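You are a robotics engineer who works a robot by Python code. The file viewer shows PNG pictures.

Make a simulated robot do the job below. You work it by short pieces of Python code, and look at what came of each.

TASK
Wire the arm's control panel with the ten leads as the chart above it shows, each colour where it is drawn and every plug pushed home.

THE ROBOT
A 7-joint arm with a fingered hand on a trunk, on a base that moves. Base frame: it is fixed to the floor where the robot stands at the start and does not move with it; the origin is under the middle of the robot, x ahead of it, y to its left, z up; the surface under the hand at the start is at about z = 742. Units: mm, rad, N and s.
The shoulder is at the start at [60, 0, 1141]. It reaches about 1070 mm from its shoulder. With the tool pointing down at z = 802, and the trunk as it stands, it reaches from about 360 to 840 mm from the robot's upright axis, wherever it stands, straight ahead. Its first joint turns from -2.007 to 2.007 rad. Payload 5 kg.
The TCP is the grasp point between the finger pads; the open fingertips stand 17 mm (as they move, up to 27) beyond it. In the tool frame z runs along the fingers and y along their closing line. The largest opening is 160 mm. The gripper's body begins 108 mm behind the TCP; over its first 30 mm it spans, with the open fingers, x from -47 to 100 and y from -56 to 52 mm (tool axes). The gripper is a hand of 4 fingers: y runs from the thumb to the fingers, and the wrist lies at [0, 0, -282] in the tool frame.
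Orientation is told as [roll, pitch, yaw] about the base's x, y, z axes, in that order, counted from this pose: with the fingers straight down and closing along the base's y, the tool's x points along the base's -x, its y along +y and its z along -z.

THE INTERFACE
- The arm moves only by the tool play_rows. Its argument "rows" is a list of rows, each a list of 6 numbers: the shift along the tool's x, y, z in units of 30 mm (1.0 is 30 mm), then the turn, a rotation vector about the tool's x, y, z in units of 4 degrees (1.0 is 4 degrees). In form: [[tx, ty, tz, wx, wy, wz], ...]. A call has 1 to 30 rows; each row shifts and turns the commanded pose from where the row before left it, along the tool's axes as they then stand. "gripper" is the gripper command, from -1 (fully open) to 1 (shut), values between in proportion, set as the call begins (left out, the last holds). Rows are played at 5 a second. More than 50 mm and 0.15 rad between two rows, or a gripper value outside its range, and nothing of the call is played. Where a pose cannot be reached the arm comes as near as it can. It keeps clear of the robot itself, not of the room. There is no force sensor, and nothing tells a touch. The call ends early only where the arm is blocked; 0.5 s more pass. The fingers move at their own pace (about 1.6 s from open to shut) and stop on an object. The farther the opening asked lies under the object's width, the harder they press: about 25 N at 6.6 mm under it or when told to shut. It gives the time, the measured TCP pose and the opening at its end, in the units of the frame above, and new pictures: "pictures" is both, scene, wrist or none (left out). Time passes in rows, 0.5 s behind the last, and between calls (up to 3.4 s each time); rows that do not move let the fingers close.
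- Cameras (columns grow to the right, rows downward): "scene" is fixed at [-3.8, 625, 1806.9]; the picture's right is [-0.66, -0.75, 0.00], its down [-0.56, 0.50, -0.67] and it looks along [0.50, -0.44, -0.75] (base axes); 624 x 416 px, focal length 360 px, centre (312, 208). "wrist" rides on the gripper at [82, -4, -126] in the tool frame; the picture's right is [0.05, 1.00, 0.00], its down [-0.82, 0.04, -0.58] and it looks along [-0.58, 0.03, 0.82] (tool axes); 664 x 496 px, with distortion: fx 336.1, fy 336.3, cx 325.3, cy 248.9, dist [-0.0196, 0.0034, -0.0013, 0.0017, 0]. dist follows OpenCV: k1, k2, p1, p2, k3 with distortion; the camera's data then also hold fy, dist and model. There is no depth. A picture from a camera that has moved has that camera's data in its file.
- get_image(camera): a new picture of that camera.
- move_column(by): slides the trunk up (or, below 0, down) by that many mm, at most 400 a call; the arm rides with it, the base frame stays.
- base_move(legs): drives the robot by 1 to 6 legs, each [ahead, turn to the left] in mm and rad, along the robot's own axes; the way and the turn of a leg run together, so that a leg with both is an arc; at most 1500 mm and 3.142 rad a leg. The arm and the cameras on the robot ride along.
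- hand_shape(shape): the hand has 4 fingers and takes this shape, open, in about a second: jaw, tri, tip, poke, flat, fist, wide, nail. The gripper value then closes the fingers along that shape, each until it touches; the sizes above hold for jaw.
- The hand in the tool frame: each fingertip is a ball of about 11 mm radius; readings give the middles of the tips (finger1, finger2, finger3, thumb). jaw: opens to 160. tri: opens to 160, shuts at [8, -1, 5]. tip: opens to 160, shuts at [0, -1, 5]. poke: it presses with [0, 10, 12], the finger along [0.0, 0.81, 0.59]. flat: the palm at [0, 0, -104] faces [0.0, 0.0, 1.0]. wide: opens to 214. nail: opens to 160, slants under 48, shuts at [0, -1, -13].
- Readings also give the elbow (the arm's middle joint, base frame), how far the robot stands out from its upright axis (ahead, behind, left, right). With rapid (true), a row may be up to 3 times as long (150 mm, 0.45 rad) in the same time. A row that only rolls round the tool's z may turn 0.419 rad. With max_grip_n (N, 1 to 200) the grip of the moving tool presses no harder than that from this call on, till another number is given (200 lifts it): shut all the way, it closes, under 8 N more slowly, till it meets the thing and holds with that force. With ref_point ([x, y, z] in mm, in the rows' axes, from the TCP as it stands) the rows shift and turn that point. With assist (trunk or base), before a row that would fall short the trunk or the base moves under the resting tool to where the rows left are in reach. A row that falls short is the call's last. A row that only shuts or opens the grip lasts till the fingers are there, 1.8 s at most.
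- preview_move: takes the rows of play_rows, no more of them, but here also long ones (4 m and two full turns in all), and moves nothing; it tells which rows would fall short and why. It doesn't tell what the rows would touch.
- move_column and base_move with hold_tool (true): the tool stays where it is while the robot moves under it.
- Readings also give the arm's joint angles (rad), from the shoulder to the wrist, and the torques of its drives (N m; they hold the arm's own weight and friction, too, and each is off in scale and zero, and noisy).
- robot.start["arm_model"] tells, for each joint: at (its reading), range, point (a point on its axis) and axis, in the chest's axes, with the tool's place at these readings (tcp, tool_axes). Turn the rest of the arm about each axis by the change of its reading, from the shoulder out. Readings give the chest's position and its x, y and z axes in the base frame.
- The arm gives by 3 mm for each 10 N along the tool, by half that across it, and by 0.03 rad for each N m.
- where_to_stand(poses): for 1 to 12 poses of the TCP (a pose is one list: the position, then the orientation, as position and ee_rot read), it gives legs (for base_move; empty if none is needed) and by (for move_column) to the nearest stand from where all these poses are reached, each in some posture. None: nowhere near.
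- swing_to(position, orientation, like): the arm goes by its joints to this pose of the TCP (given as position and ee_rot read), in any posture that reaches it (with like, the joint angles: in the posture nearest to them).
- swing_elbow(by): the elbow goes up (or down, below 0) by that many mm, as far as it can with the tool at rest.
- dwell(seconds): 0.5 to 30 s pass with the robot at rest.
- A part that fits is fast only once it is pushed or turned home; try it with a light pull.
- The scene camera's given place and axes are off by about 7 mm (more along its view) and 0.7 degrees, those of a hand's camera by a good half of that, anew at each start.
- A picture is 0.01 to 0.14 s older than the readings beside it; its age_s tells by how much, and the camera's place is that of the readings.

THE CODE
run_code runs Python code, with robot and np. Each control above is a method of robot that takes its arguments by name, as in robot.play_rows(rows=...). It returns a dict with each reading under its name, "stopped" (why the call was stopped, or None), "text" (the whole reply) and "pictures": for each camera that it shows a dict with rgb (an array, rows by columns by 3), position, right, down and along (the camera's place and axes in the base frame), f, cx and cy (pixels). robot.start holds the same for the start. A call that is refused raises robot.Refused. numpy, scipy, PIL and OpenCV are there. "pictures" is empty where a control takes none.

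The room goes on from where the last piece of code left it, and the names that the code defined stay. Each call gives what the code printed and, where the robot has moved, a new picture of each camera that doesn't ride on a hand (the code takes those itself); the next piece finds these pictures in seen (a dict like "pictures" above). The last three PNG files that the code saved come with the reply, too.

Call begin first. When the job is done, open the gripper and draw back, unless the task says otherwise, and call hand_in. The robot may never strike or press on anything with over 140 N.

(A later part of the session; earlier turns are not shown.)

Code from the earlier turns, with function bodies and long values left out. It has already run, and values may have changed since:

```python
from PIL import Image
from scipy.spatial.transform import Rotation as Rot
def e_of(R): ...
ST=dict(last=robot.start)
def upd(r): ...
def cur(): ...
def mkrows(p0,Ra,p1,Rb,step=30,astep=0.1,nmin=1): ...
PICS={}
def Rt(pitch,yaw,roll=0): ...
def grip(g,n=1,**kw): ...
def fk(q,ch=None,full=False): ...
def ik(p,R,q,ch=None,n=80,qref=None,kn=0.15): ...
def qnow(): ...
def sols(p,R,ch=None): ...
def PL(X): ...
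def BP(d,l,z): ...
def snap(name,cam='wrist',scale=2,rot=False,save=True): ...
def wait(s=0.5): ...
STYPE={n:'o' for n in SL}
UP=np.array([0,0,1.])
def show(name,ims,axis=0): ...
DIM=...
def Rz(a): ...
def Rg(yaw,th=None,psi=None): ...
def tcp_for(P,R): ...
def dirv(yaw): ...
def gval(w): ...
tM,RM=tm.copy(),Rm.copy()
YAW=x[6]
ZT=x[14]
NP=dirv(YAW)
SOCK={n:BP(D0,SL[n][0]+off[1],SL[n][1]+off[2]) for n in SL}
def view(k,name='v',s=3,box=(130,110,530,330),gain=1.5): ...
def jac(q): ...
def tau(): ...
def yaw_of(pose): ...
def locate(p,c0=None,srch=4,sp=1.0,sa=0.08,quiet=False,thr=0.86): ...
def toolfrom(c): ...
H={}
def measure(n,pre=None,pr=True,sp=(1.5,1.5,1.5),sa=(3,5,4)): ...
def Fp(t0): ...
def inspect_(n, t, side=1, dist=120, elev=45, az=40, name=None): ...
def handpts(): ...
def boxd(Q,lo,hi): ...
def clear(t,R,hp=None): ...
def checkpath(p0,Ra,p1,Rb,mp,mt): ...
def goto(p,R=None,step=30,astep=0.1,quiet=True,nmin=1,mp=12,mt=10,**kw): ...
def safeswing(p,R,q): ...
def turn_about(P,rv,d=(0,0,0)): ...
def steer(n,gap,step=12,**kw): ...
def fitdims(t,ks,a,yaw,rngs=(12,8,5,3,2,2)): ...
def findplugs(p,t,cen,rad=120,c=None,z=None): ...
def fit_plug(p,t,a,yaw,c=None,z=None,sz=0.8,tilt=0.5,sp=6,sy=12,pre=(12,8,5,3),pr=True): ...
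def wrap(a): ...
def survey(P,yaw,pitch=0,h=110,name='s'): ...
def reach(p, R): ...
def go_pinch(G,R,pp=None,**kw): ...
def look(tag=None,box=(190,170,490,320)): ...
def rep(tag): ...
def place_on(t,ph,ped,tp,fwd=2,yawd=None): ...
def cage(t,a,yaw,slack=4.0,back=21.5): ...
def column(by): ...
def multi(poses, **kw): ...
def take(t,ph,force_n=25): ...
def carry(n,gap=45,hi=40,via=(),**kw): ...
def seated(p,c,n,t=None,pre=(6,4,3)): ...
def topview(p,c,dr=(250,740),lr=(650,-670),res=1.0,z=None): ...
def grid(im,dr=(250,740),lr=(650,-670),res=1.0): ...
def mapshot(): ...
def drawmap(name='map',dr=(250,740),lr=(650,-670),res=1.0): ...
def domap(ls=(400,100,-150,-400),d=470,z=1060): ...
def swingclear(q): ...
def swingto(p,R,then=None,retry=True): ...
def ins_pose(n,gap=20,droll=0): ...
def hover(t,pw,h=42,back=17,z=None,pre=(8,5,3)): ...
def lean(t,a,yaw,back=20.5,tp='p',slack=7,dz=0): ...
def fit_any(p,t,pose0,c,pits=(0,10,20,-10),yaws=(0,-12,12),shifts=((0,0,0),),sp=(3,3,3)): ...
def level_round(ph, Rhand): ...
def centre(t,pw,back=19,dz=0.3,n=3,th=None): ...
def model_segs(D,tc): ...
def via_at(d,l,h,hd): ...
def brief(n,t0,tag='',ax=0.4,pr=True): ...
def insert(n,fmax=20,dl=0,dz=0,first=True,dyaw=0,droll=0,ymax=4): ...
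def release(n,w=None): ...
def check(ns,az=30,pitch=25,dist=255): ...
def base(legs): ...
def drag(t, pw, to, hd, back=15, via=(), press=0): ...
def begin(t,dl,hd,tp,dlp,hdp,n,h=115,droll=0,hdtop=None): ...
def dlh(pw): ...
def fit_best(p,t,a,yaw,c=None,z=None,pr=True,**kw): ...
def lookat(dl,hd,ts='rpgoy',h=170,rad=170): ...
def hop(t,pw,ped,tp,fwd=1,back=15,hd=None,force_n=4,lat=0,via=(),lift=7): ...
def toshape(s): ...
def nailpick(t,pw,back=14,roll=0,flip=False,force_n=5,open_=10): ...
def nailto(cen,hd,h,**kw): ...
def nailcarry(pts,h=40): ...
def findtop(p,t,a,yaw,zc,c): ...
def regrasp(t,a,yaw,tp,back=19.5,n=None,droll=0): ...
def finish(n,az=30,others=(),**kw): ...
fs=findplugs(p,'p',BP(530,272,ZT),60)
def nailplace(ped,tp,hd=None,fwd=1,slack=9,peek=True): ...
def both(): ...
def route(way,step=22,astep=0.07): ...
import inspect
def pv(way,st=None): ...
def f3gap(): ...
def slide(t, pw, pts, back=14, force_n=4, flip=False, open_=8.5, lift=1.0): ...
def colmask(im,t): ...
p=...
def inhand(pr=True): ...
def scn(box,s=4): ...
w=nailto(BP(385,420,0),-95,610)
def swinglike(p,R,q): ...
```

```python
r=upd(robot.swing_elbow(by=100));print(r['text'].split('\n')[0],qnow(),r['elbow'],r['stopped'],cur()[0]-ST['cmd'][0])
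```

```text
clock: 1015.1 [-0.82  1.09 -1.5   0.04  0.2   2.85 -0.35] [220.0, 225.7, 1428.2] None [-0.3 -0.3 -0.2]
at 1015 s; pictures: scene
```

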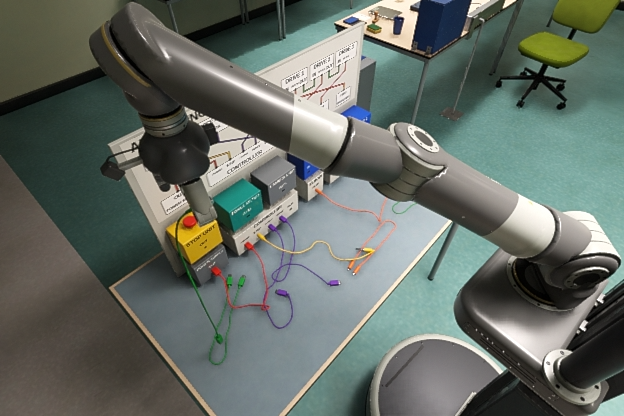

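```python
t0_,R0_=ST['cmd'];rad=dirv(45);ax=np.cross(rad,UP)
for name,(dp,ang) in dict(inw=(-60*rad,0),down=(-60*UP,0),tiltout=(0*UP,15),tiltin=(0*UP,-15),up=(20*UP,0),out=(20*rad,0),inw_tilt=(-60*rad,15),left=(40*dirv(135),0),right=(40*dirv(-45),0)).items():
    R=Rot.from_rotvec(ax*np.radians(ang)).as_matrix()@R0_
    print(name,robot.preview_move(rows=mkrows(t0_,R0_,t0_+dp,R,15,0.06))['text'].split('\n')[0][:170])
```

```text
inw would fall short: row 1, 2, 3, 4 (row 1: joint 4, 6 at its end (1 is at the shoulder); short by 14.0 mm and 0.0 rad; another posture of the arm reaches the last pose; wit
down would fall short: row 1, 2, 3, 4 (row 1: joint 4, 6 at its end (1 is at the shoulder); short by 9.0 mm and 0.0 rad; another posture of the arm reaches the last pose; with
tiltout every row is in reach
tiltin would fall short: row 2, 3, 4 (row 2: the arm is stretched; short by 0.0 mm and 0.052 rad; no clear posture reaches the last pose from here; it does with the base 300.0 m
up would fall short: row 2 (row 2: the arm is stretched; short by 8.0 mm and 0.0 rad; the last pose is in reach with the trunk moved by 50.0 mm; with assist the robot looks 
out would fall short: row 1, 2 (row 1: the arm is stretched; short by 7.0 mm and 0.0 rad; the last pose is in reach with the trunk moved by 50.0 mm; with assist the robot loo
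inw_tilt would fall short: row 1, 2, 3, 4, 5 (row 1: joint 4, 6 at its end (1 is at the shoulder); short by 12.0 mm and 0.052 rad; another posture of the arm reaches the last pose
left every row is in reach
right every row is in reach
at 1015 s; pictures: scene
```

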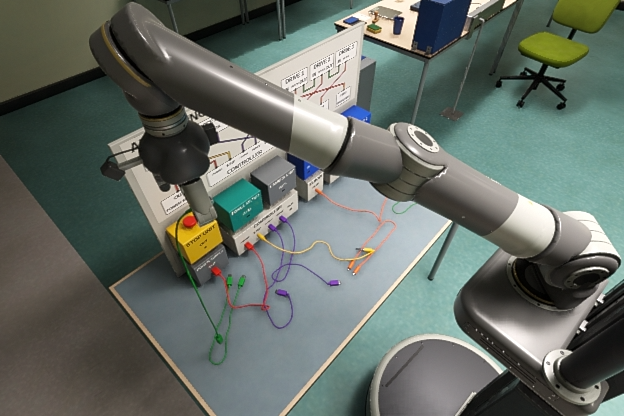

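```python
w=nailto(BP(385,420,0),-95,610)
for ang in(8,15,22):
    Q=Rot.from_rotvec(ax*np.radians(ang)).as_matrix();rows=mkrows(t0_,R0_,t0_,Q@R0_,15,0.06)+mkrows(t0_,Q@R0_,w[0],Q@w[1],15,0.06)+mkrows(w[0],Q@w[1],*w,15,0.06)
    print(ang,len(rows),robot.preview_move(rows=rows)['text'].split('\n')[0][:200])
```

```text
8 14 would fall short: row 4, 5, 6, 7, 8, 9, 10, 11 (row 4: joint 4, 6 at its end (1 is at the shoulder); short by 11.0 mm and 0.017 rad; another posture of the arm reaches the last pose; with assist the r
15 18 would fall short: row 6, 7, 8, 9, 10, 11, 12, 13, 15, 16, 17, 18 (row 6: joint 4, 6 at its end (1 is at the shoulder); short by 8.0 mm and 0.017 rad; another posture of the arm reaches the last pose; 
22 22 would fall short: row 1, 2, 3, 4, 5, 6, 7, 8, 9, 10, 11, 12, 13, 14, 15, 17, 18, 19, 20, 21, 22 (row 1: joint 4, 6 at its end (1 is at the shoulder); short by 1.0 mm and 0.052 rad; another posture of
at 1015 s; pictures: scene
```

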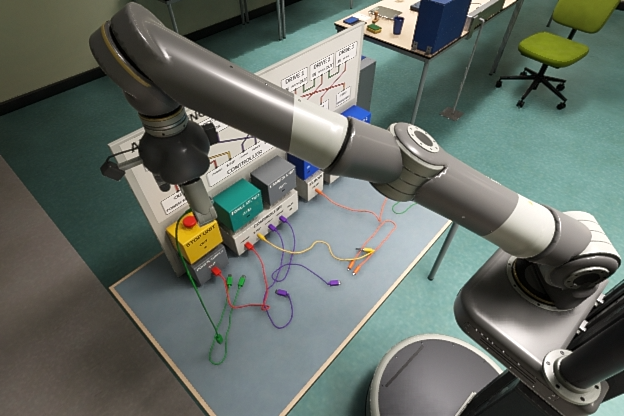

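```python
def tryswing():
    q=sols(*w)[0];P=[fk(qnow()+(q-qnow())*s) for s in np.linspace(0,1,7)];print(q,[(PL(a).round().tolist()) for a,b in P],[round(np.degrees(np.arccos(-b[2,2]))) for a,b in P])
    try: swinglike(*w,q);return True
    except robot.Refused as e: print(e);return False
if not tryswing():
    Q=Rot.from_rotvec(ax*np.radians(5)).as_matrix()
    try: goto(t0_+26*rad,Q@R0_,step=6,astep=0.02)
    except Exception as e: print(e)
    print(qnow());tryswing()
```

```text
[-0.89  0.45 -0.03  1.11 -0.61  1.92  0.24] [[487.0, 451.0, 1332.0], [513.0, 415.0, 1381.0], [523.0, 384.0, 1398.0], [514.0, 369.0, 1391.0], [487.0, 373.0, 1373.0], [444.0, 392.0, 1354.0], [387.0, 422.0, 1342.0]] [0, 6, 8, 9, 8, 5, 0]
it found no way there; nothing moved
[-0.85  1.08 -1.41  0.09  0.33  2.57 -0.13]
[-0.89  0.45 -0.03  1.11 -0.61  1.92  0.24] [[506.0, 468.0, 1332.0], [530.0, 433.0, 1375.0], [536.0, 403.0, 1389.0], [523.0, 388.0, 1382.0], [491.0, 389.0, 1367.0], [445.0, 402.0, 1351.0], [387.0, 422.0, 1342.0]] [5, 9, 11, 10, 8, 5, 0]
it found no way there; nothing moved
at 1017 s; pictures: scene
```

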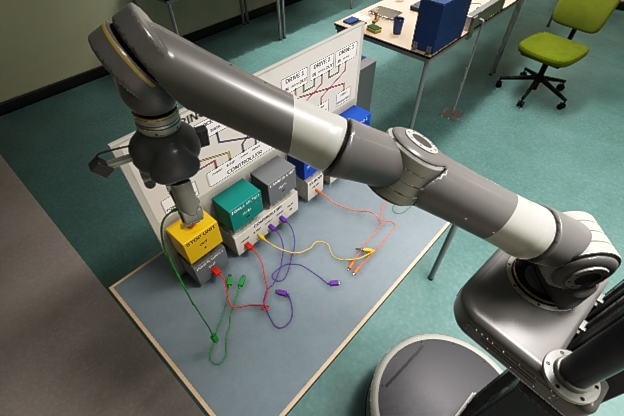

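```python
t0_,R0_=ST['cmd'];J,_=jac(qnow());print(J.shape);Js=J.copy();Js[:3]/=300
u,s,vt=np.linalg.svd(Js);print(s.round(3),'weak dir',u[:,5].round(2),'joint dir',vt[5].round(2),'null',vt[6].round(2))
for name,(dp,ang) in dict(inw=(-60*rad,0),down=(-60*UP,0),tiltout=(0*UP,15),tiltin=(0*UP,-5),up=(10*UP,0),out=(10*rad,0),inw_tilt=(-60*rad,15)).items():
    R=Rot.from_rotvec(ax*np.radians(ang)).as_matrix()@R0_
    print(name,robot.preview_move(rows=mkrows(t0_,R0_,t0_+dp,R,15,0.06))['text'].split('\n')[0][:140])
```

```text
(6, 7)
[1.85 1.59 1.03 0.   0.   0.  ] weak dir [ 0.61  0.64  0.47 -0.    0.    0.  ] joint dir [-0.46 -0.07 -0.1   0.81 -0.12 -0.19 -0.27] null [ 0.01 -0.03  0.73  0.   -0.67 -0.07  0.06]
inw would fall short: row 1, 2, 3, 4 (row 1: joint 4 at its end (1 is at the shoulder); short by 13.0 mm and 0.0 rad; another posture of the arm
down would fall short: row 1, 2, 3, 4 (row 1: joint 4 at its end (1 is at the shoulder); short by 8.0 mm and 0.0 rad; another posture of the arm 
tiltout every row is in reach
tiltin every row is in reach
up every row is in reach
out would fall short: row 1 (row 1: the arm is stretched; short by 7.0 mm and 0.0 rad; the last pose is in reach with the trunk moved by 50.0 mm
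inw_tilt would fall short: row 1, 2, 3, 4, 5 (row 1: joint 4 at its end (1 is at the shoulder); short by 12.0 mm and 0.052 rad; another posture of th
at 1019 s; pictures: scene
```

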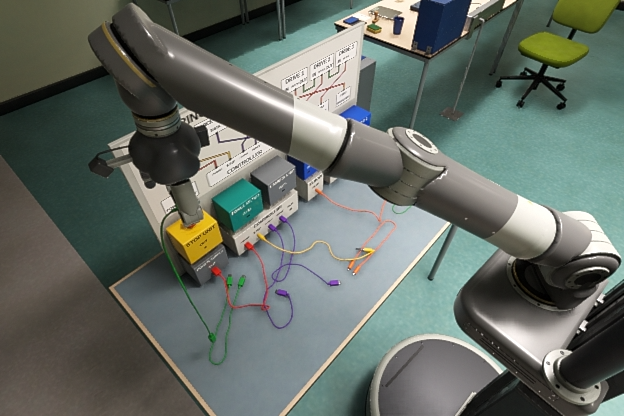

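```python
done=False
for dl,h in(((480,440),590),((460,430),600),((420,400),620),((380,350),640),((450,420),560)):
    w=nailto(BP(*dl,0),-100,h);qs=[q for q in sols(*w) if q[5]>0]
    q2,e=ik(*w,np.r_[qnow()[:3],0.7,qnow()[4:]]);print(dl,h,qs[:1],q2,round(e,1))
    for q in [q2]*int(e<1 and q2[3]>0.3)+qs[:1]:
        try: swinglike(*w,q);done=True;break
        except robot.Refused as e: print(e)
    if done: break
```

```text
(480, 440) 590 [array([-0.81,  0.78, -0.05,  0.62, -0.72,  2.17,  0.11])] [-1.14  1.   -1.37  0.62  0.11  2.48 -0.4 ] 0.0
swung [-1.14  0.98 -1.3   0.62  0.08  2.43 -0.35]
at 1021 s; pictures: scene
```

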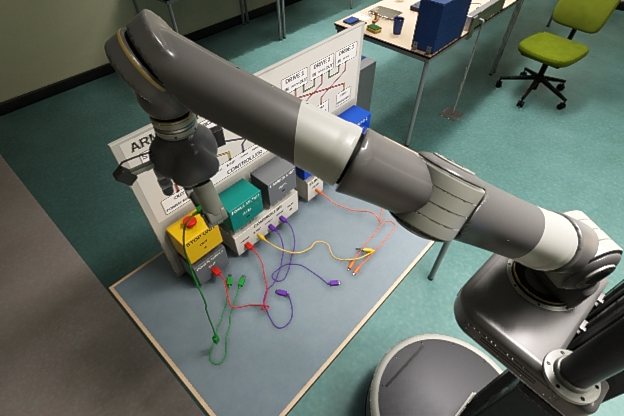

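```python
r=upd(robot.swing_elbow(by=120));print(qnow());inhand()
route([nailto(BP(385,420,0),-95,600)],step=14);print(qnow());wait(3)
w=[nailto(BP(385,410,0),-95,545),nailto(BP(375,290,0),-95,400),nailto(BP(385,170,0),-100,220),nailto(BP(415,135,0),-115,110)];route(w,step=16);inhand()
p=PICS['g'];fs=findplugs(p,'p',BP(402,113,ZT),60);print([(PL(f[0]),wrap(f[1]-YAW)) for f in fs]);view('g','v2',1.5,(0,0,664,496),1.2);print(qnow())
```

```text
[-0.93  0.81 -0.41  0.6  -0.48  2.21 -0.01]
in hand rpy [   1.1    4.  -100. ] tips [[-15.8, 15.8, 2.6], [-16.7, -18.0, 4.9]] op 10.9
[-1.12  0.47 -0.4   1.15 -0.43  1.89  0.15]
in hand rpy [   3.2    6.1 -115.2] tips [[-15.2, 15.7, 3.5], [-16.5, -17.8, 6.5]] op 10.6
[]
[-0.6   0.85 -0.25  1.98  0.43  0.43  0.16]
at 1040 s; pictures: scene, v2.png
```

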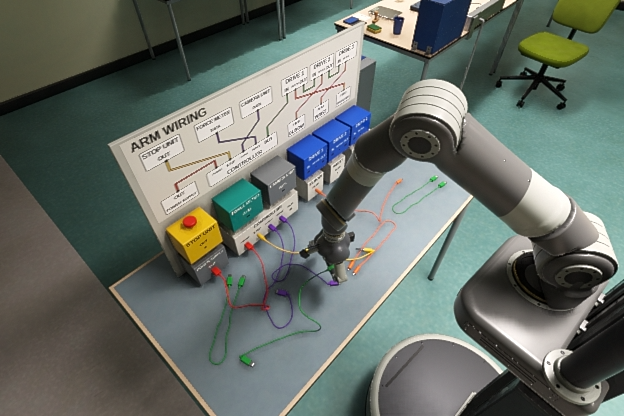

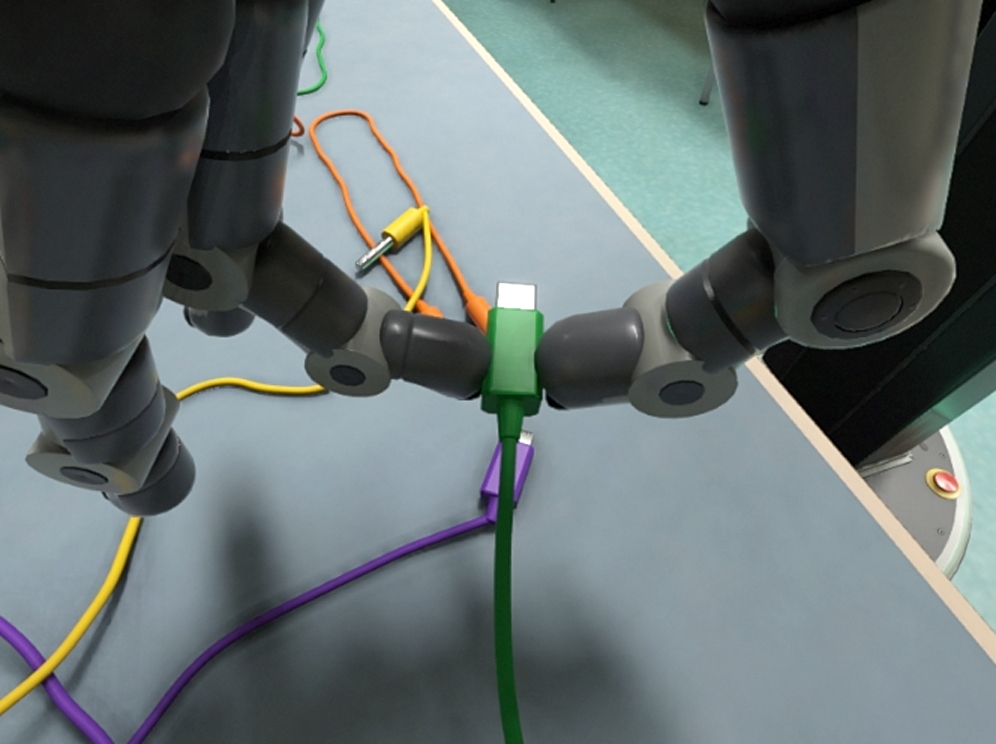

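```python
goto(*nailto(BP(385,125,0),-120,70),step=16);p=snap('g',save=False)
PED=fit_best(p,'p',BP(402,113,ZT),YAW-128,sp=6,sy=8)
a,ya=nailplace(PED,'p',hd=-122)
pw,ph=regrasp('g',a,ya,'p',n='c_bus');print(qnow())
```

```text
plug p [403.3 114.5   8.4] hd -131.0 n 44 40
plug p [403.5 116.3   9.9] hd -130.9 n 48 41
roll 3 low 7.3
top [403.8 114.6  19.5] hd -131.5 pitch 0.2 44 37
swung [-0.66  1.2  -0.1   1.3  -0.8   1.67  0.81] cost 102.5
tips [[-19.8, 23.9, 2.4], [-19.9, -25.8, -1.1]] 34 27
[-0.64  1.46 -0.1   1.08 -0.77  1.62  0.85]
at 1061 s; pictures: scene, pl.png, v.png
```

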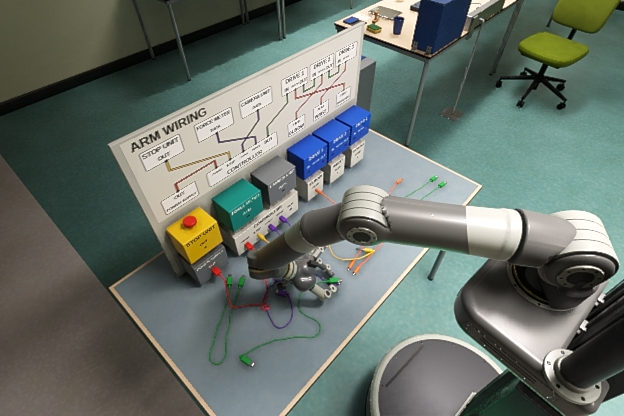

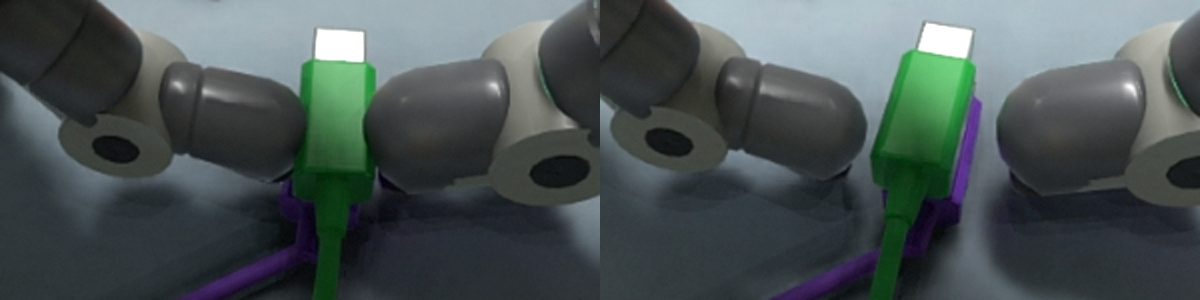

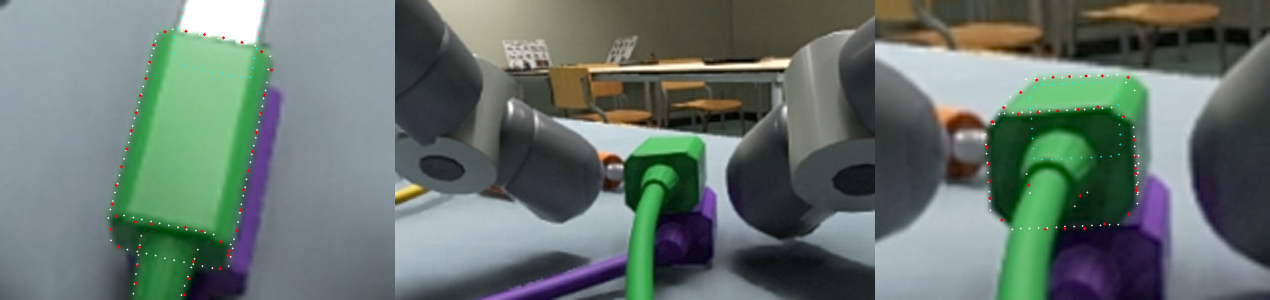

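```python
take('g',ph)
carry('c_bus',gap=35,hi=70,via=[via_at(450,90,150,-110),via_at(520,50,170,-60),via_at(570,10,160,-20)]);both();print(f3gap())
```

```text
opening 13.5
hand d [-1.1 -0.5  0.9  1.4  0.1 -1.3] sd [0.7 0.3 0.1 1.  0.2 3. ] n 29 24 mad 0.13 tips [[-20.0, 15.6, 1.0], [-19.4, -17.9, -0.1], [-3.7, 94.8, 29.7]]
q [-0.96  1.77 -1.09  1.76 -0.02 -1.15  0.37]
hand d [-1.9  0.   0.  -0.6 -0.2  0.8] sd [0.6 0.1 0.1 0.7 0.2 1.1] n 33 26 mad 0.24 tips [[-17.9, 15.5, 1.1], [-17.5, -16.2, 0.1], [-0.3, 94.1, 30.5]]
nloc 14 tip rel socket (in,left,up) [-36.96   0.05   0.38] roll,pitch,yaw [-0.7  0.2  0.8]
40.740873980710035
at 1077 s; pictures: scene, v.png
```

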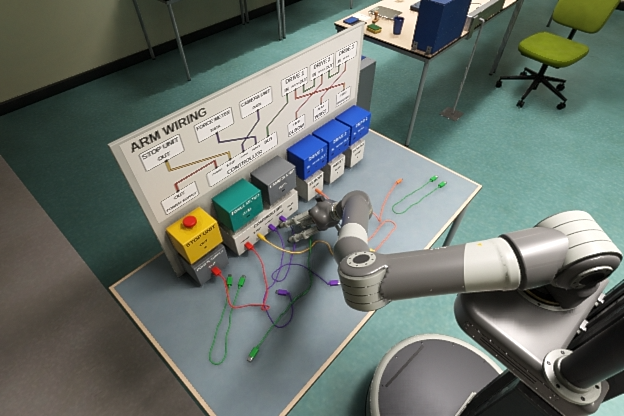

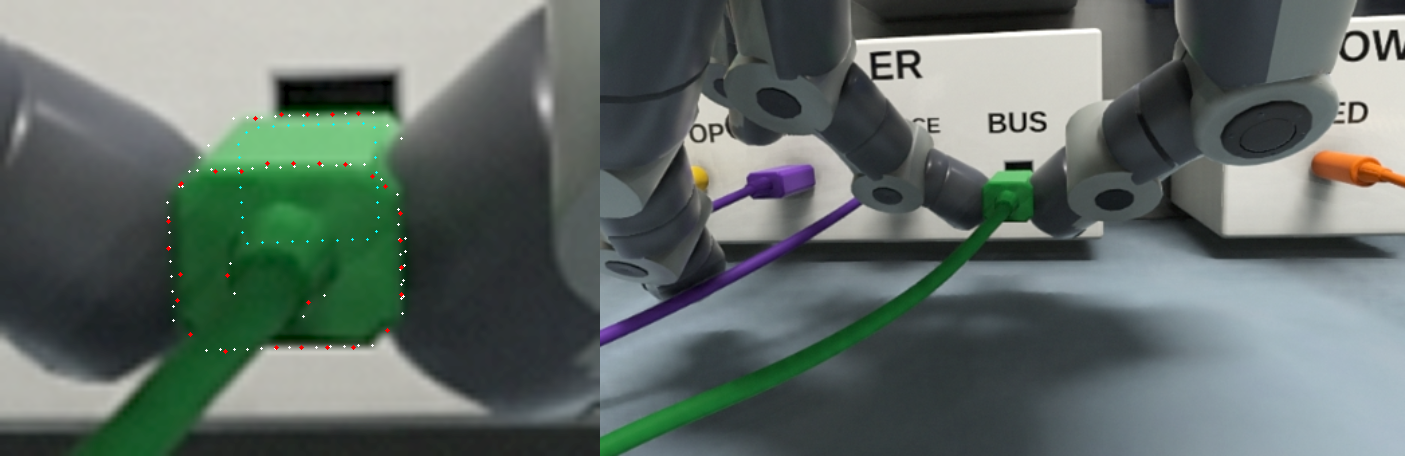

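```python
print(ST['last']['elbow']);r=upd(robot.swing_elbow(by=110));print(qnow(),r['elbow']);measure('c_bus',pre=(4,3))
finish('c_bus',az=-30,others=['c_force'],dyaw=1.5,ymax=5)
```

```text
[204.0, 285.6, 1153.2]
[-0.74  1.46 -0.79  1.76 -0.12 -0.99 -0.12] [265.9, 242.1, 1263.3]
hand d [-0.6 -0.1  0.1  0.8  0.3 -0.5] sd [0.6 0.1 0.1 0.6 0.2 1.1] n 32 28 mad 0.13 tips [[-17.4, 15.7, 0.8], [-16.8, -16.0, 0.2], [-0.7, 94.9, 29.2]]
nloc 15 tip rel socket (in,left,up) [-37.55   0.16  -0.06] roll,pitch,yaw [ 0.1 -0.   0.3]
s tip [-8.8 -0.2 -0.2] py [-0.1  2.3] F 0 lag -0.6 gx -17.0 f3 15 n 12
3 tip [-0.6  0.2  0.2] py [0.5 1.5] F -1 lag -0.8 gx -17.3 f3 7 n 10
4 tip [ 0.6 -0.2  0.1] py [0.4 1.5] F -3 lag -1.6 gx -17.3 f3 6 n 10
5 tip [ 2.1 -0.2  0.3] py [0.3 0.8] F -4 lag -2.5 gx -17.5 f3 5 n 10
6 tip [ 5.  -0.9  0.2] py [ 0.3 -0. ] F -6 lag -2.2 gx -17.9 f3 2 n 10
7 tip [5.9 0.3 0.2] py [0.6 2.5] F -10 lag -3.2 gx -17.7 f3 3 n 10
8 tip [6.4 0.6 0.2] py [0.8 3.8] F -11 lag -4.4 gx -17.3 f3 4 n 10
9 tip [8.1 0.7 0.1] py [0.7 4.2] F -12 lag -4.8 gx -17.1 f3 3 n 9
10 tip [10.4  1.3  0.4] py [1.1 5.3] F -12 lag -4.6 gx -17.1 f3 3 n 10
11 tip [10.8  2.1  0.2] py [0.5 6.3] F -16 lag -6.3 gx -17.2 f3 3 n 8
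12 tip [11.5  0.7  0.2] py [0.6 3.4] F -19 lag -8.3 gx -17.4 f3 3 n 8
13 tip [11.5  2.6  0.1] py [0.8 6.6] F -24 lag -10.0 gx -16.7 f3 3 n 8
c_bus seated d [-1.1  0.5 -0.3  0.  -2.6  1.2] sd 0.3 24 21
c_force seated d [-0.5 -0.1  0.  -0.2 -1.6  0.9] sd 0.3 28 25
at 1097 s; pictures: scene, v.png
```

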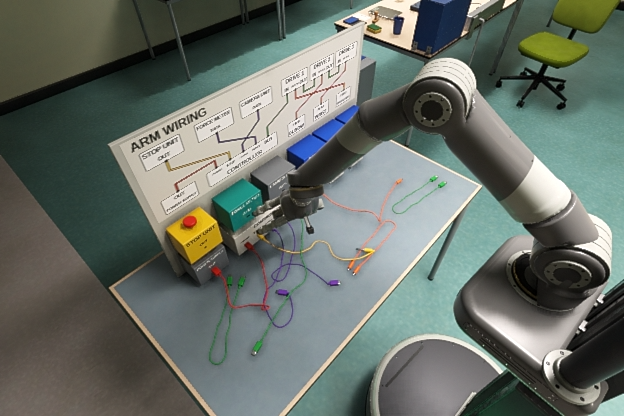

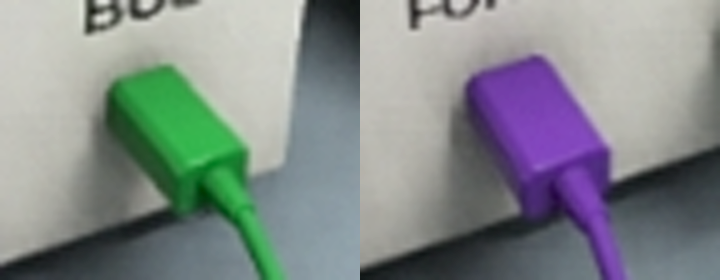

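```python
def repush(n,fmax=26,back=23.5,yaw=2.5,droll=0,slack=8):
    t=STYPE[n];D=DIM[t];toshape('tip');grip(gval(D['W']+slack),max_grip_n=200)
    Q=Rot.from_rotvec(NP*np.radians(droll)).as_matrix();R=Q@Rg(YAW+yaw);G=SOCK[n]-back*NP;T=tcp_for(G,R)
    reach(T-R[:,2]*55-25*NP,R);goto(T-R[:,2]*26,R,mp=0,step=16);p=snap('g',save=False);c=locate(p,quiet=True);tm_,Rm_=toolfrom(c);tc,Rc=ST['cmd']
    goto(tc+(T-tm_),R@Rm_.T@Rc,step=8,mp=-5);p=snap('g',save=False);H['c']=c=locate(p,quiet=True);tm_,Rm_=toolfrom(c);e=T-tm_
    if np.linalg.norm(e)>1: goto(ST['cmd'][0]+np.clip(e,-4,4),mp=-5)
    i0=view('g',None,2,(190,170,490,320),1.2);grip(1,max_grip_n=25);wait();t0=tau();op=ST['last']['opening'];log=[]
    p=snap('g',save=False);H['c']=locate(p,quiet=True);x0=toolfrom(H['c'])[0]@NP;i1=view('g',None,2,(190,170,490,320),1.2);show('rp',[i0,i1],1)
    if op<D['W']-6: grip(gval(D['W']+7),max_grip_n=200);raise Exception('no hold %.1f'%op)
    for i in range(9):
        goto(ST['cmd'][0]+2.0*NP,mp=-25);F=Fp(t0)[0];p=snap('g',save=False);H['c']=locate(p,quiet=True);log.append((round(-F),round(toolfrom(H['c'])[0]@NP-x0,1)))
        if -F>fmax or f3gap()<1: break
    print(n,'op',op,'push (N,mm)',[(int(a),float(b)) for a,b in log],'f3 %.0f'%f3gap());H['t']=t;ST['lag']=-2.0*len(log)+log[-1][1]-1;release(n)
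repush('c_bus');check(['c_bus','c_force'],az=-30)
```

```text
c_bus op 10.9 push (N,mm) [(5, 0.3), (6, 0.6), (10, 0.9), (14, 1.5), (19, 1.8), (22, 2.0), (26, 2.5)] f3 7
c_bus seated d [-0.7  0.1 -0.1 -0.1 -1.9  1.4] sd 0.3 24 22
c_force seated d [-0.8 -0.1  0.1 -0.2 -1.8  1.1] sd 0.3 27 22
at 1118 s; pictures: scene, rp.png, v.png
```

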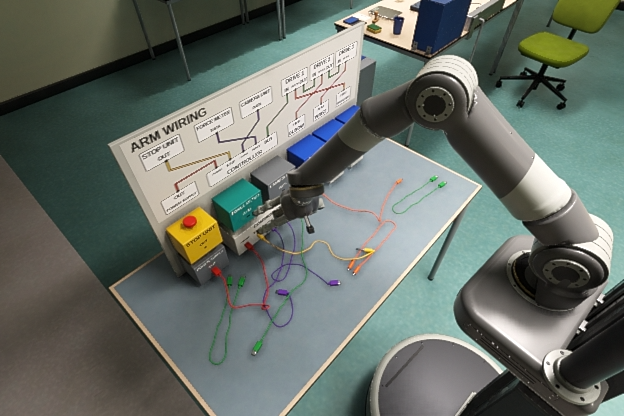

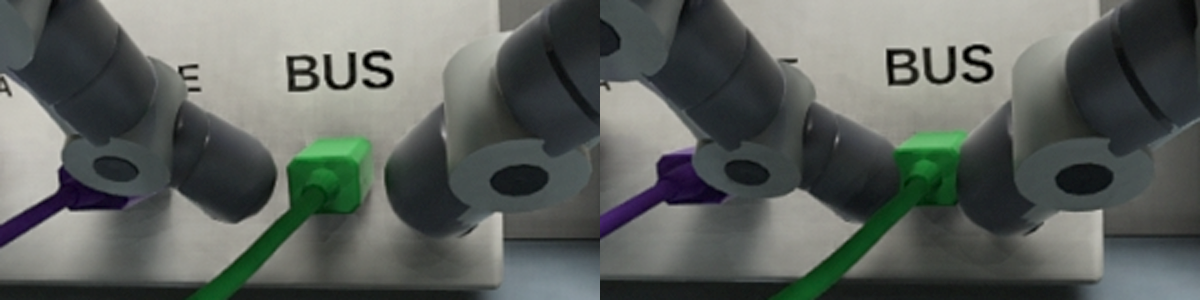

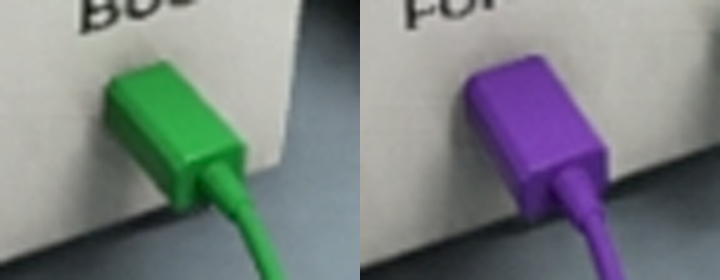

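```python
check(['c_force','c_cam','c_stop'],az=-30);i0=np.array(Image.open('v.png'))
for n in('c_force','c_cam','c_stop'): repush(n)
check(['c_force','c_cam','c_stop'],az=-30);show('v',[i0,np.array(Image.open('v.png'))])
```

```text
c_force seated d [-0.5 -0.1  0.1 -0.1 -1.4  1.1] sd 0.3 20 19
c_cam seated d [-0.4  0.1 -0.  -0.2 -1.3  0.4] sd 0.3 22 21
c_stop seated d [-0.8 -0.1  0.1  0.  -1.5  0.5] sd 0.3 24 18
swung [-0.2   1.07 -0.1   1.89 -0.1  -0.78 -1.05] cost 2.4
c_force op 12.4 push (N,mm) [(5, 0.2), (9, 0.4), (11, 0.7), (15, 1.0), (17, 1.3), (21, 1.5), (23, 1.7), (26, 2.3), (32, 2.9)] f3 2
c_cam op 10.9 push (N,mm) [(2, 0.2), (8, 0.3), (12, 0.6), (16, 1.0), (20, 1.3), (22, 1.7), (26, 1.9), (29, 2.3)] f3 4
c_stop op 9.8 push (N,mm) [(7, 0.3), (10, 0.5), (9, 0.7), (15, 0.9), (17, 1.4), (24, 1.6), (28, 1.9)] f3 2
c_force seated d [-1.   0.3 -0.3  0.1 -2.4  1.1] sd 0.3 23 23
c_cam seated d [-1.1  0.2 -0.1 -0.1 -2.5  0.9] sd 0.3 24 23
c_stop seated d [-0.6 -0.2  0.1  0.  -1.2  0.4] sd 0.3 24 17
at 1170 s; pictures: scene, rp.png, v.png
```

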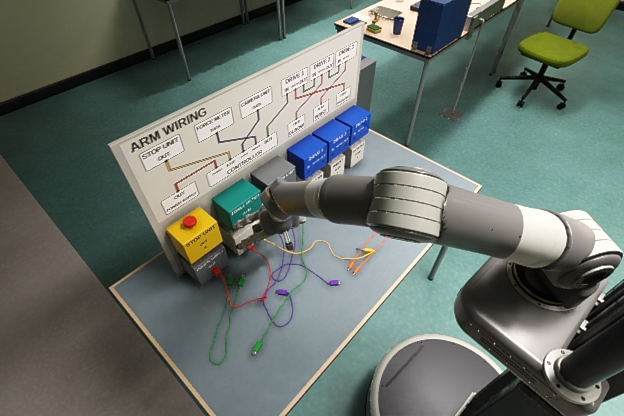

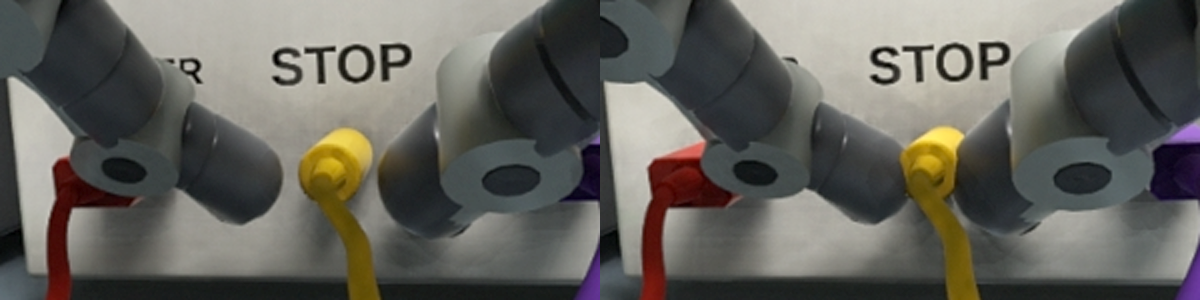

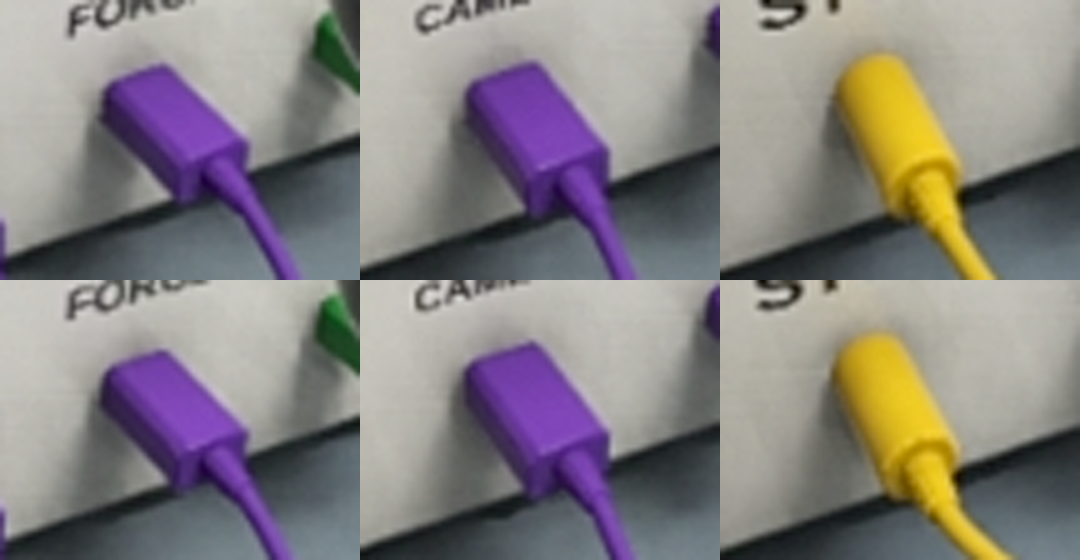

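```python
O=lookat((420,380),30,'g',h=190,rad=130);print(qnow())
```

```text
plug g [436.5 451.3   6.9] hd 106.2 n 20 17
[-0.98  0.93 -0.32  1.45  0.01  1.21 -1.98]
at 1175 s; pictures: scene, s.png
```

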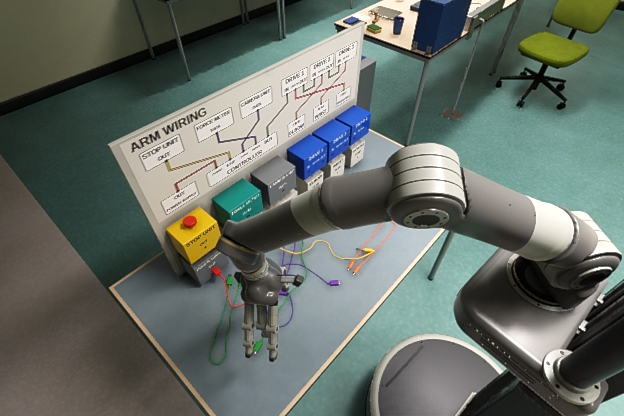

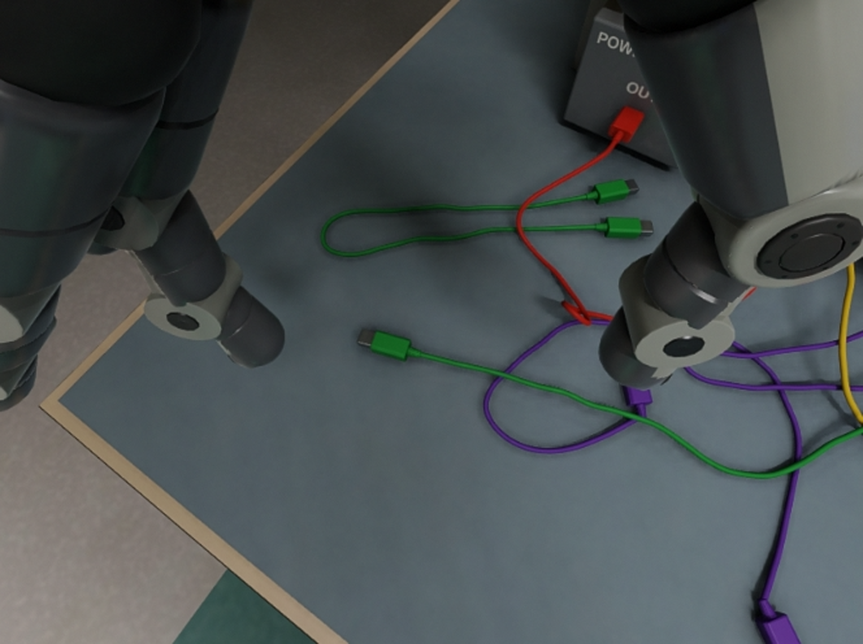

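```python
G2=O['g'][0];O=lookat((520,275),15,'p',h=110,rad=70)
```

```text
plug p [524.8 271.7   5.3] hd 35.7 n 33 28
at 1177 s; pictures: scene, s.png
```

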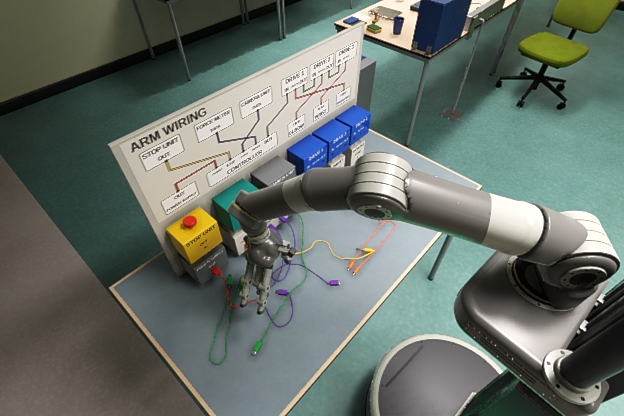

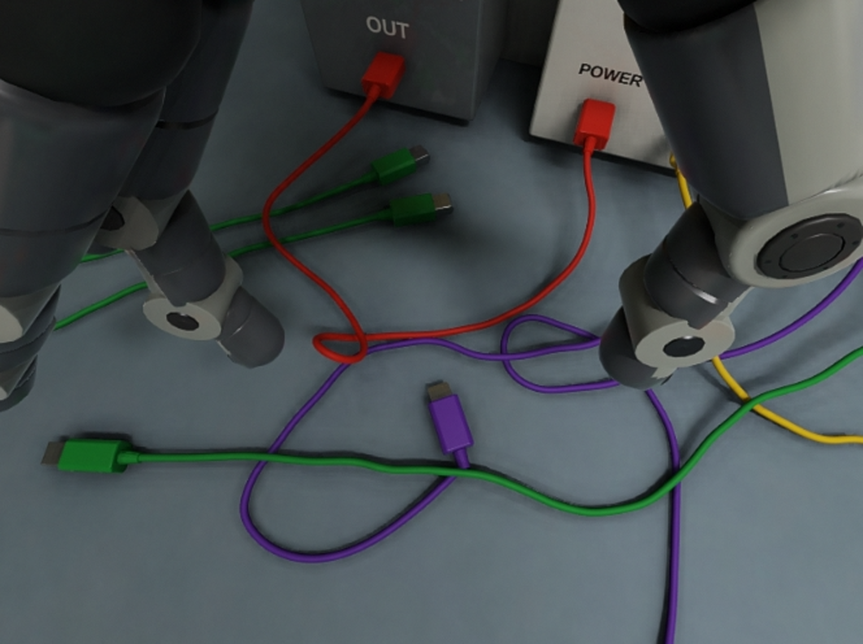

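```python
src=inspect.getsource(nailplace).replace("nailto(cen+18*dirv(yA)+16*dirv(yA-90),hd,zc+34)","nailto(cen+(18*dirv(yA)+16*dirv(yA-90) if not H.get('flip') else -8*dirv(yA)+14*dirv(yA-90)),hd,zc+(34 if not H.get('flip') else 46))")
import linecache
def define(src,_n=[0]):
    _n[0]+=1;fn='<def%d>'%_n[0];linecache.cache[fn]=(len(src),None,src.splitlines(True),fn);exec(compile(src,fn,'exec'),globals())
define(src)
P1p=O['p'][0]
goto(BP(450,400,ZT+110),Rt(0,YAW-30))
nailpick('g',G2,back=14.5,flip=True,force_n=8);inhand()
nailcarry([((400,370),100),((385,290),85),((420,235),55),((480,245),40)],h=62);inhand();view('g','v2',1.5,(0,0,664,496),1.2);show('v',ST['ims'],1)
```

```text
plug g [433.3 453.2   5.6] hd 105.7 n 39 34
nail h [14.6 11.9 14.4] F 5 opening 11.8
in hand rpy [ -4.7  -6.6 106.5] tips [[-13.6, -18.0, 4.2], [-13.2, 17.1, 8.1]] op 11.8
in hand rpy [-5.4 -6.  39.8] tips [[-12.7, -16.6, 4.8], [-13.2, 17.0, 8.7]] op 11.8
at 1197 s; pictures: scene, v2.png, v.png
```

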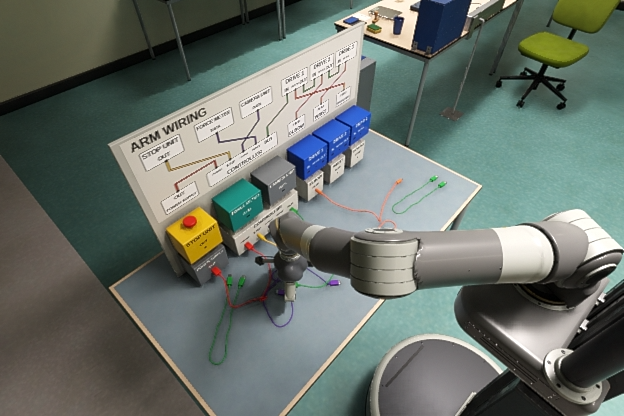

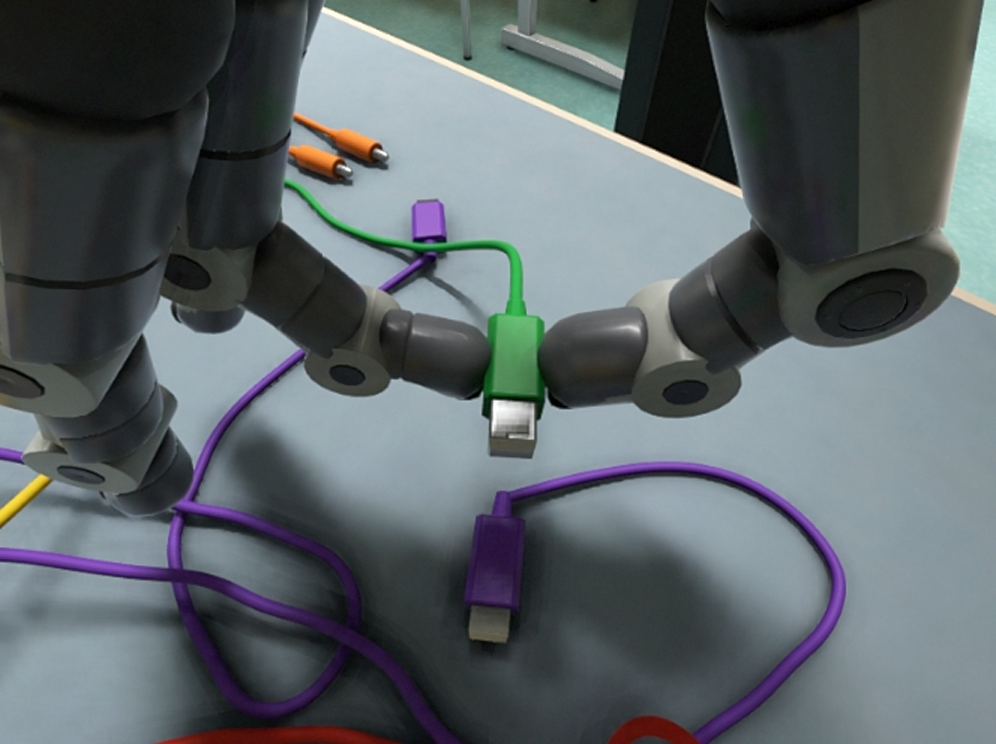

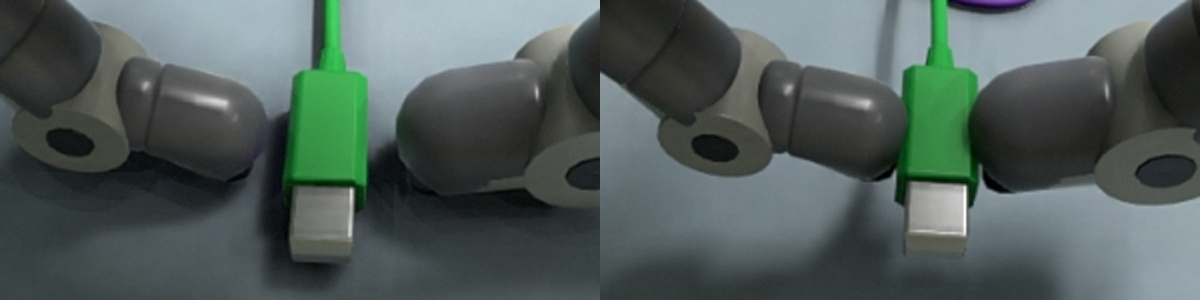

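```python
define(inspect.getsource(nailplace).replace("H['ph']=fit_hand(p,t,H['ph'],sp=(3,1.5,1.5),sa=(6,5,6),pre=(8,5,3),quiet=True);ok=False","H['ph']=fit_hand(p,t,H['ph'],sp=(3,1.5,1.5 if not H.get('flip') else 0.1),sa=(6,5,6) if not H.get('flip') else (1,0.5,6),pre=(8,5,3),quiet=True);ok=False"))
def levelnail(zt=4.2):
    ph=H['ph'];R0=Rt(0,0);w=R0@ph[1];Rl=R0.T@Rz(yaw_of((0,w)));c=ph[0]-ph[1][:,0]*13.6;T=np.array(ST['last']['fingertips'])[[1,3]].mean(0)
    ray_=c-tM;c=c+ray_*((T[2]+zt-c[2])/ray_[2]);H['ph']=(c+Rl[:,0]*13.6,Rl)
levelnail()
a,ya=nailplace(P1p,'p',hd=48)
toshape('tip');goto(BP(500,255,ZT+75),Rt(0,YAW-45))
pw,ph=regrasp('g',a,ya,'p',back=21,n='d1in');print(qnow())
```

```text
plug p [517.2 270.4   7.1] hd 36.4 n 32 23
roll -2 low 6.8
top [515.7 272.   19.5] hd 52.2 pitch 0.7 44 40
swung [-0.29  0.95 -0.05  2.01 -0.86 -0.89 -0.97] cost 3.3
tips [[-21.6, 24.0, 1.8], [-18.3, -25.8, -1.9]] 35 29
[-0.27  1.24 -0.04  1.82 -0.76 -0.94 -1.07]
at 1224 s; pictures: scene, pl.png, v.png
```

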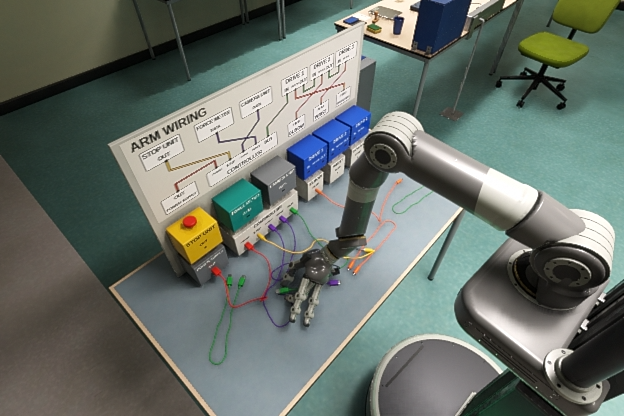

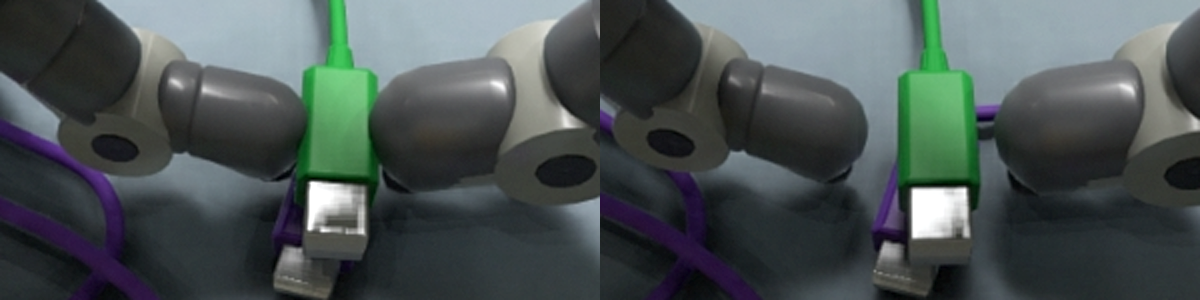

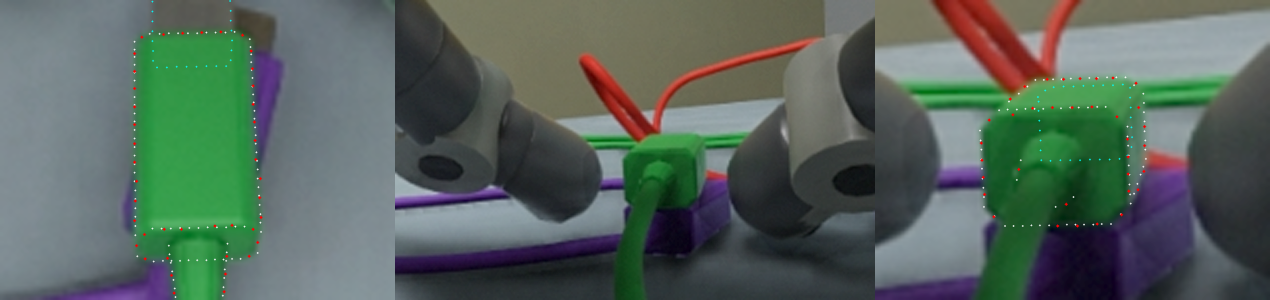

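```python
take('g',ph)
carry('d1in',gap=35,via=[via_at(490,200,170,40),via_at(530,20,190,10)]);both();print(f3gap())
```

```text
opening 11.9
hand d [ 0.8  0.5  0.9  1.  -0.4  2.1] sd [0.8 0.2 0.1 0.8 0.2 0.7] n 30 20 mad 0.27 tips [[-21.3, 15.8, -1.0], [-21.1, -16.8, -0.7], [-6.0, 93.9, 28.6]]
q [ 0.    0.92 -0.16  1.89 -0.46 -0.66 -0.88]
hand d [ 1.1  0.4 -0.2 -0.7 -0.6  0.6] sd [0.8 0.1 0.1 0.9 0.2 0.7] n 29 17 mad 0.36 tips [[-22.2, 15.5, -0.6], [-22.4, -17.1, -0.7], [-5.8, 93.0, 29.8]]
nloc 59 tip rel socket (in,left,up) [-35.72   0.93   0.89] roll,pitch,yaw [-0.7  0.6  0.5]
44.64313218106179
at 1236 s; pictures: scene, v.png
```

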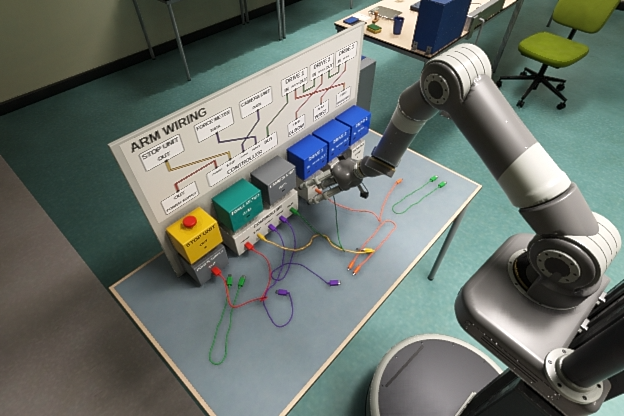

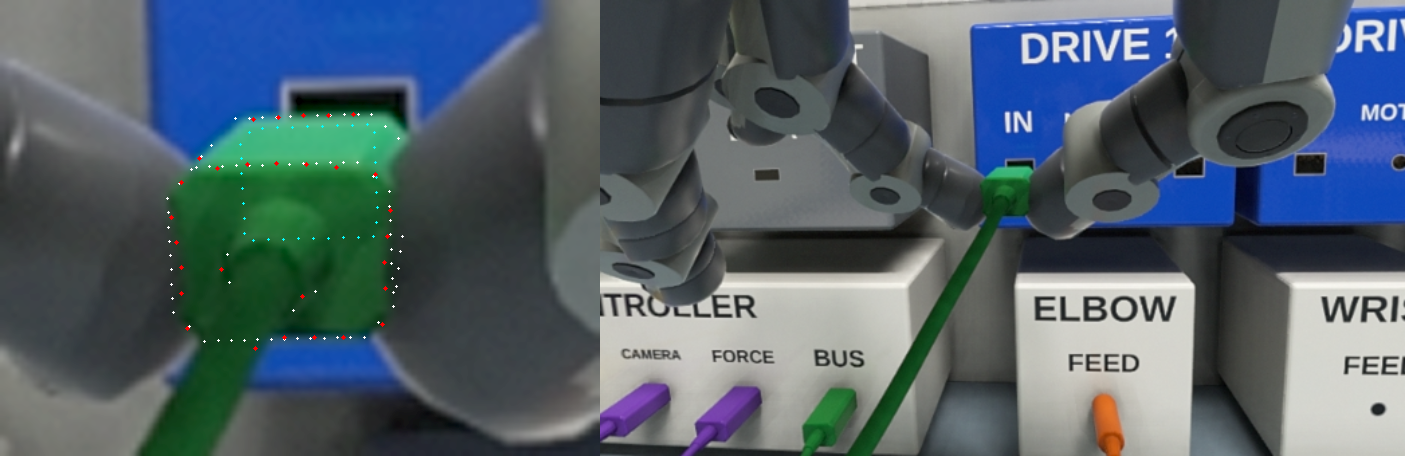

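```python
def finish(n,az=30,others=(),again=True,**kw):
    r_=insert(n,**kw)
    if r_ is False or r_<DIM[H['t']]['tl']-3.5: both();print('NOT HOME',r_);return False
    release(n)
    if again: repush(n,droll=kw.get('droll',0))
    check([n]+list(others),az=az);return True
finish('d1in',az=-30,dyaw=1,ymax=3)
```

```text
s tip [-8.1 -0.7 -0.4] py [-0.6 -0.8] F 0 lag -1.0 gx -22.4 f3 16 n 55
2 tip [-3.9  0.   0.5] py [ 1.9 -2.8] F 0 lag -0.8 gx -22.5 f3 11 n 51
3 tip [-2.1 -2.3  0.6] py [ 3.7 -6.5] F 1 lag -0.7 gx -22.5 f3 9 n 49
4 tip [-2.  -1.6  0.7] py [ 4.2 -7.8] F 1 lag -0.5 gx -22.5 f3 9 n 50
5 tip [-2.2 -1.8  0.7] py [ 4.4 -7.8] F 2 lag -0.6 gx -22.4 f3 9 n 50
6 tip [-2.  -0.1  0.7] py [ 4.6 -7.7] F 2 lag -0.3 gx -22.4 f3 9 n 48
7 tip [0.  0.6 0.6] py [ 5.5 -7.7] F 3 lag -0.3 gx -22.4 f3 7 n 48
8 tip [-0.7 -0.6  0.7] py [ 5.4 -8.5] F 2 lag -0.9 gx -22.3 f3 7 n 49
plug askew
NOT HOME False
at 1242 s; pictures: scene, v.png
```

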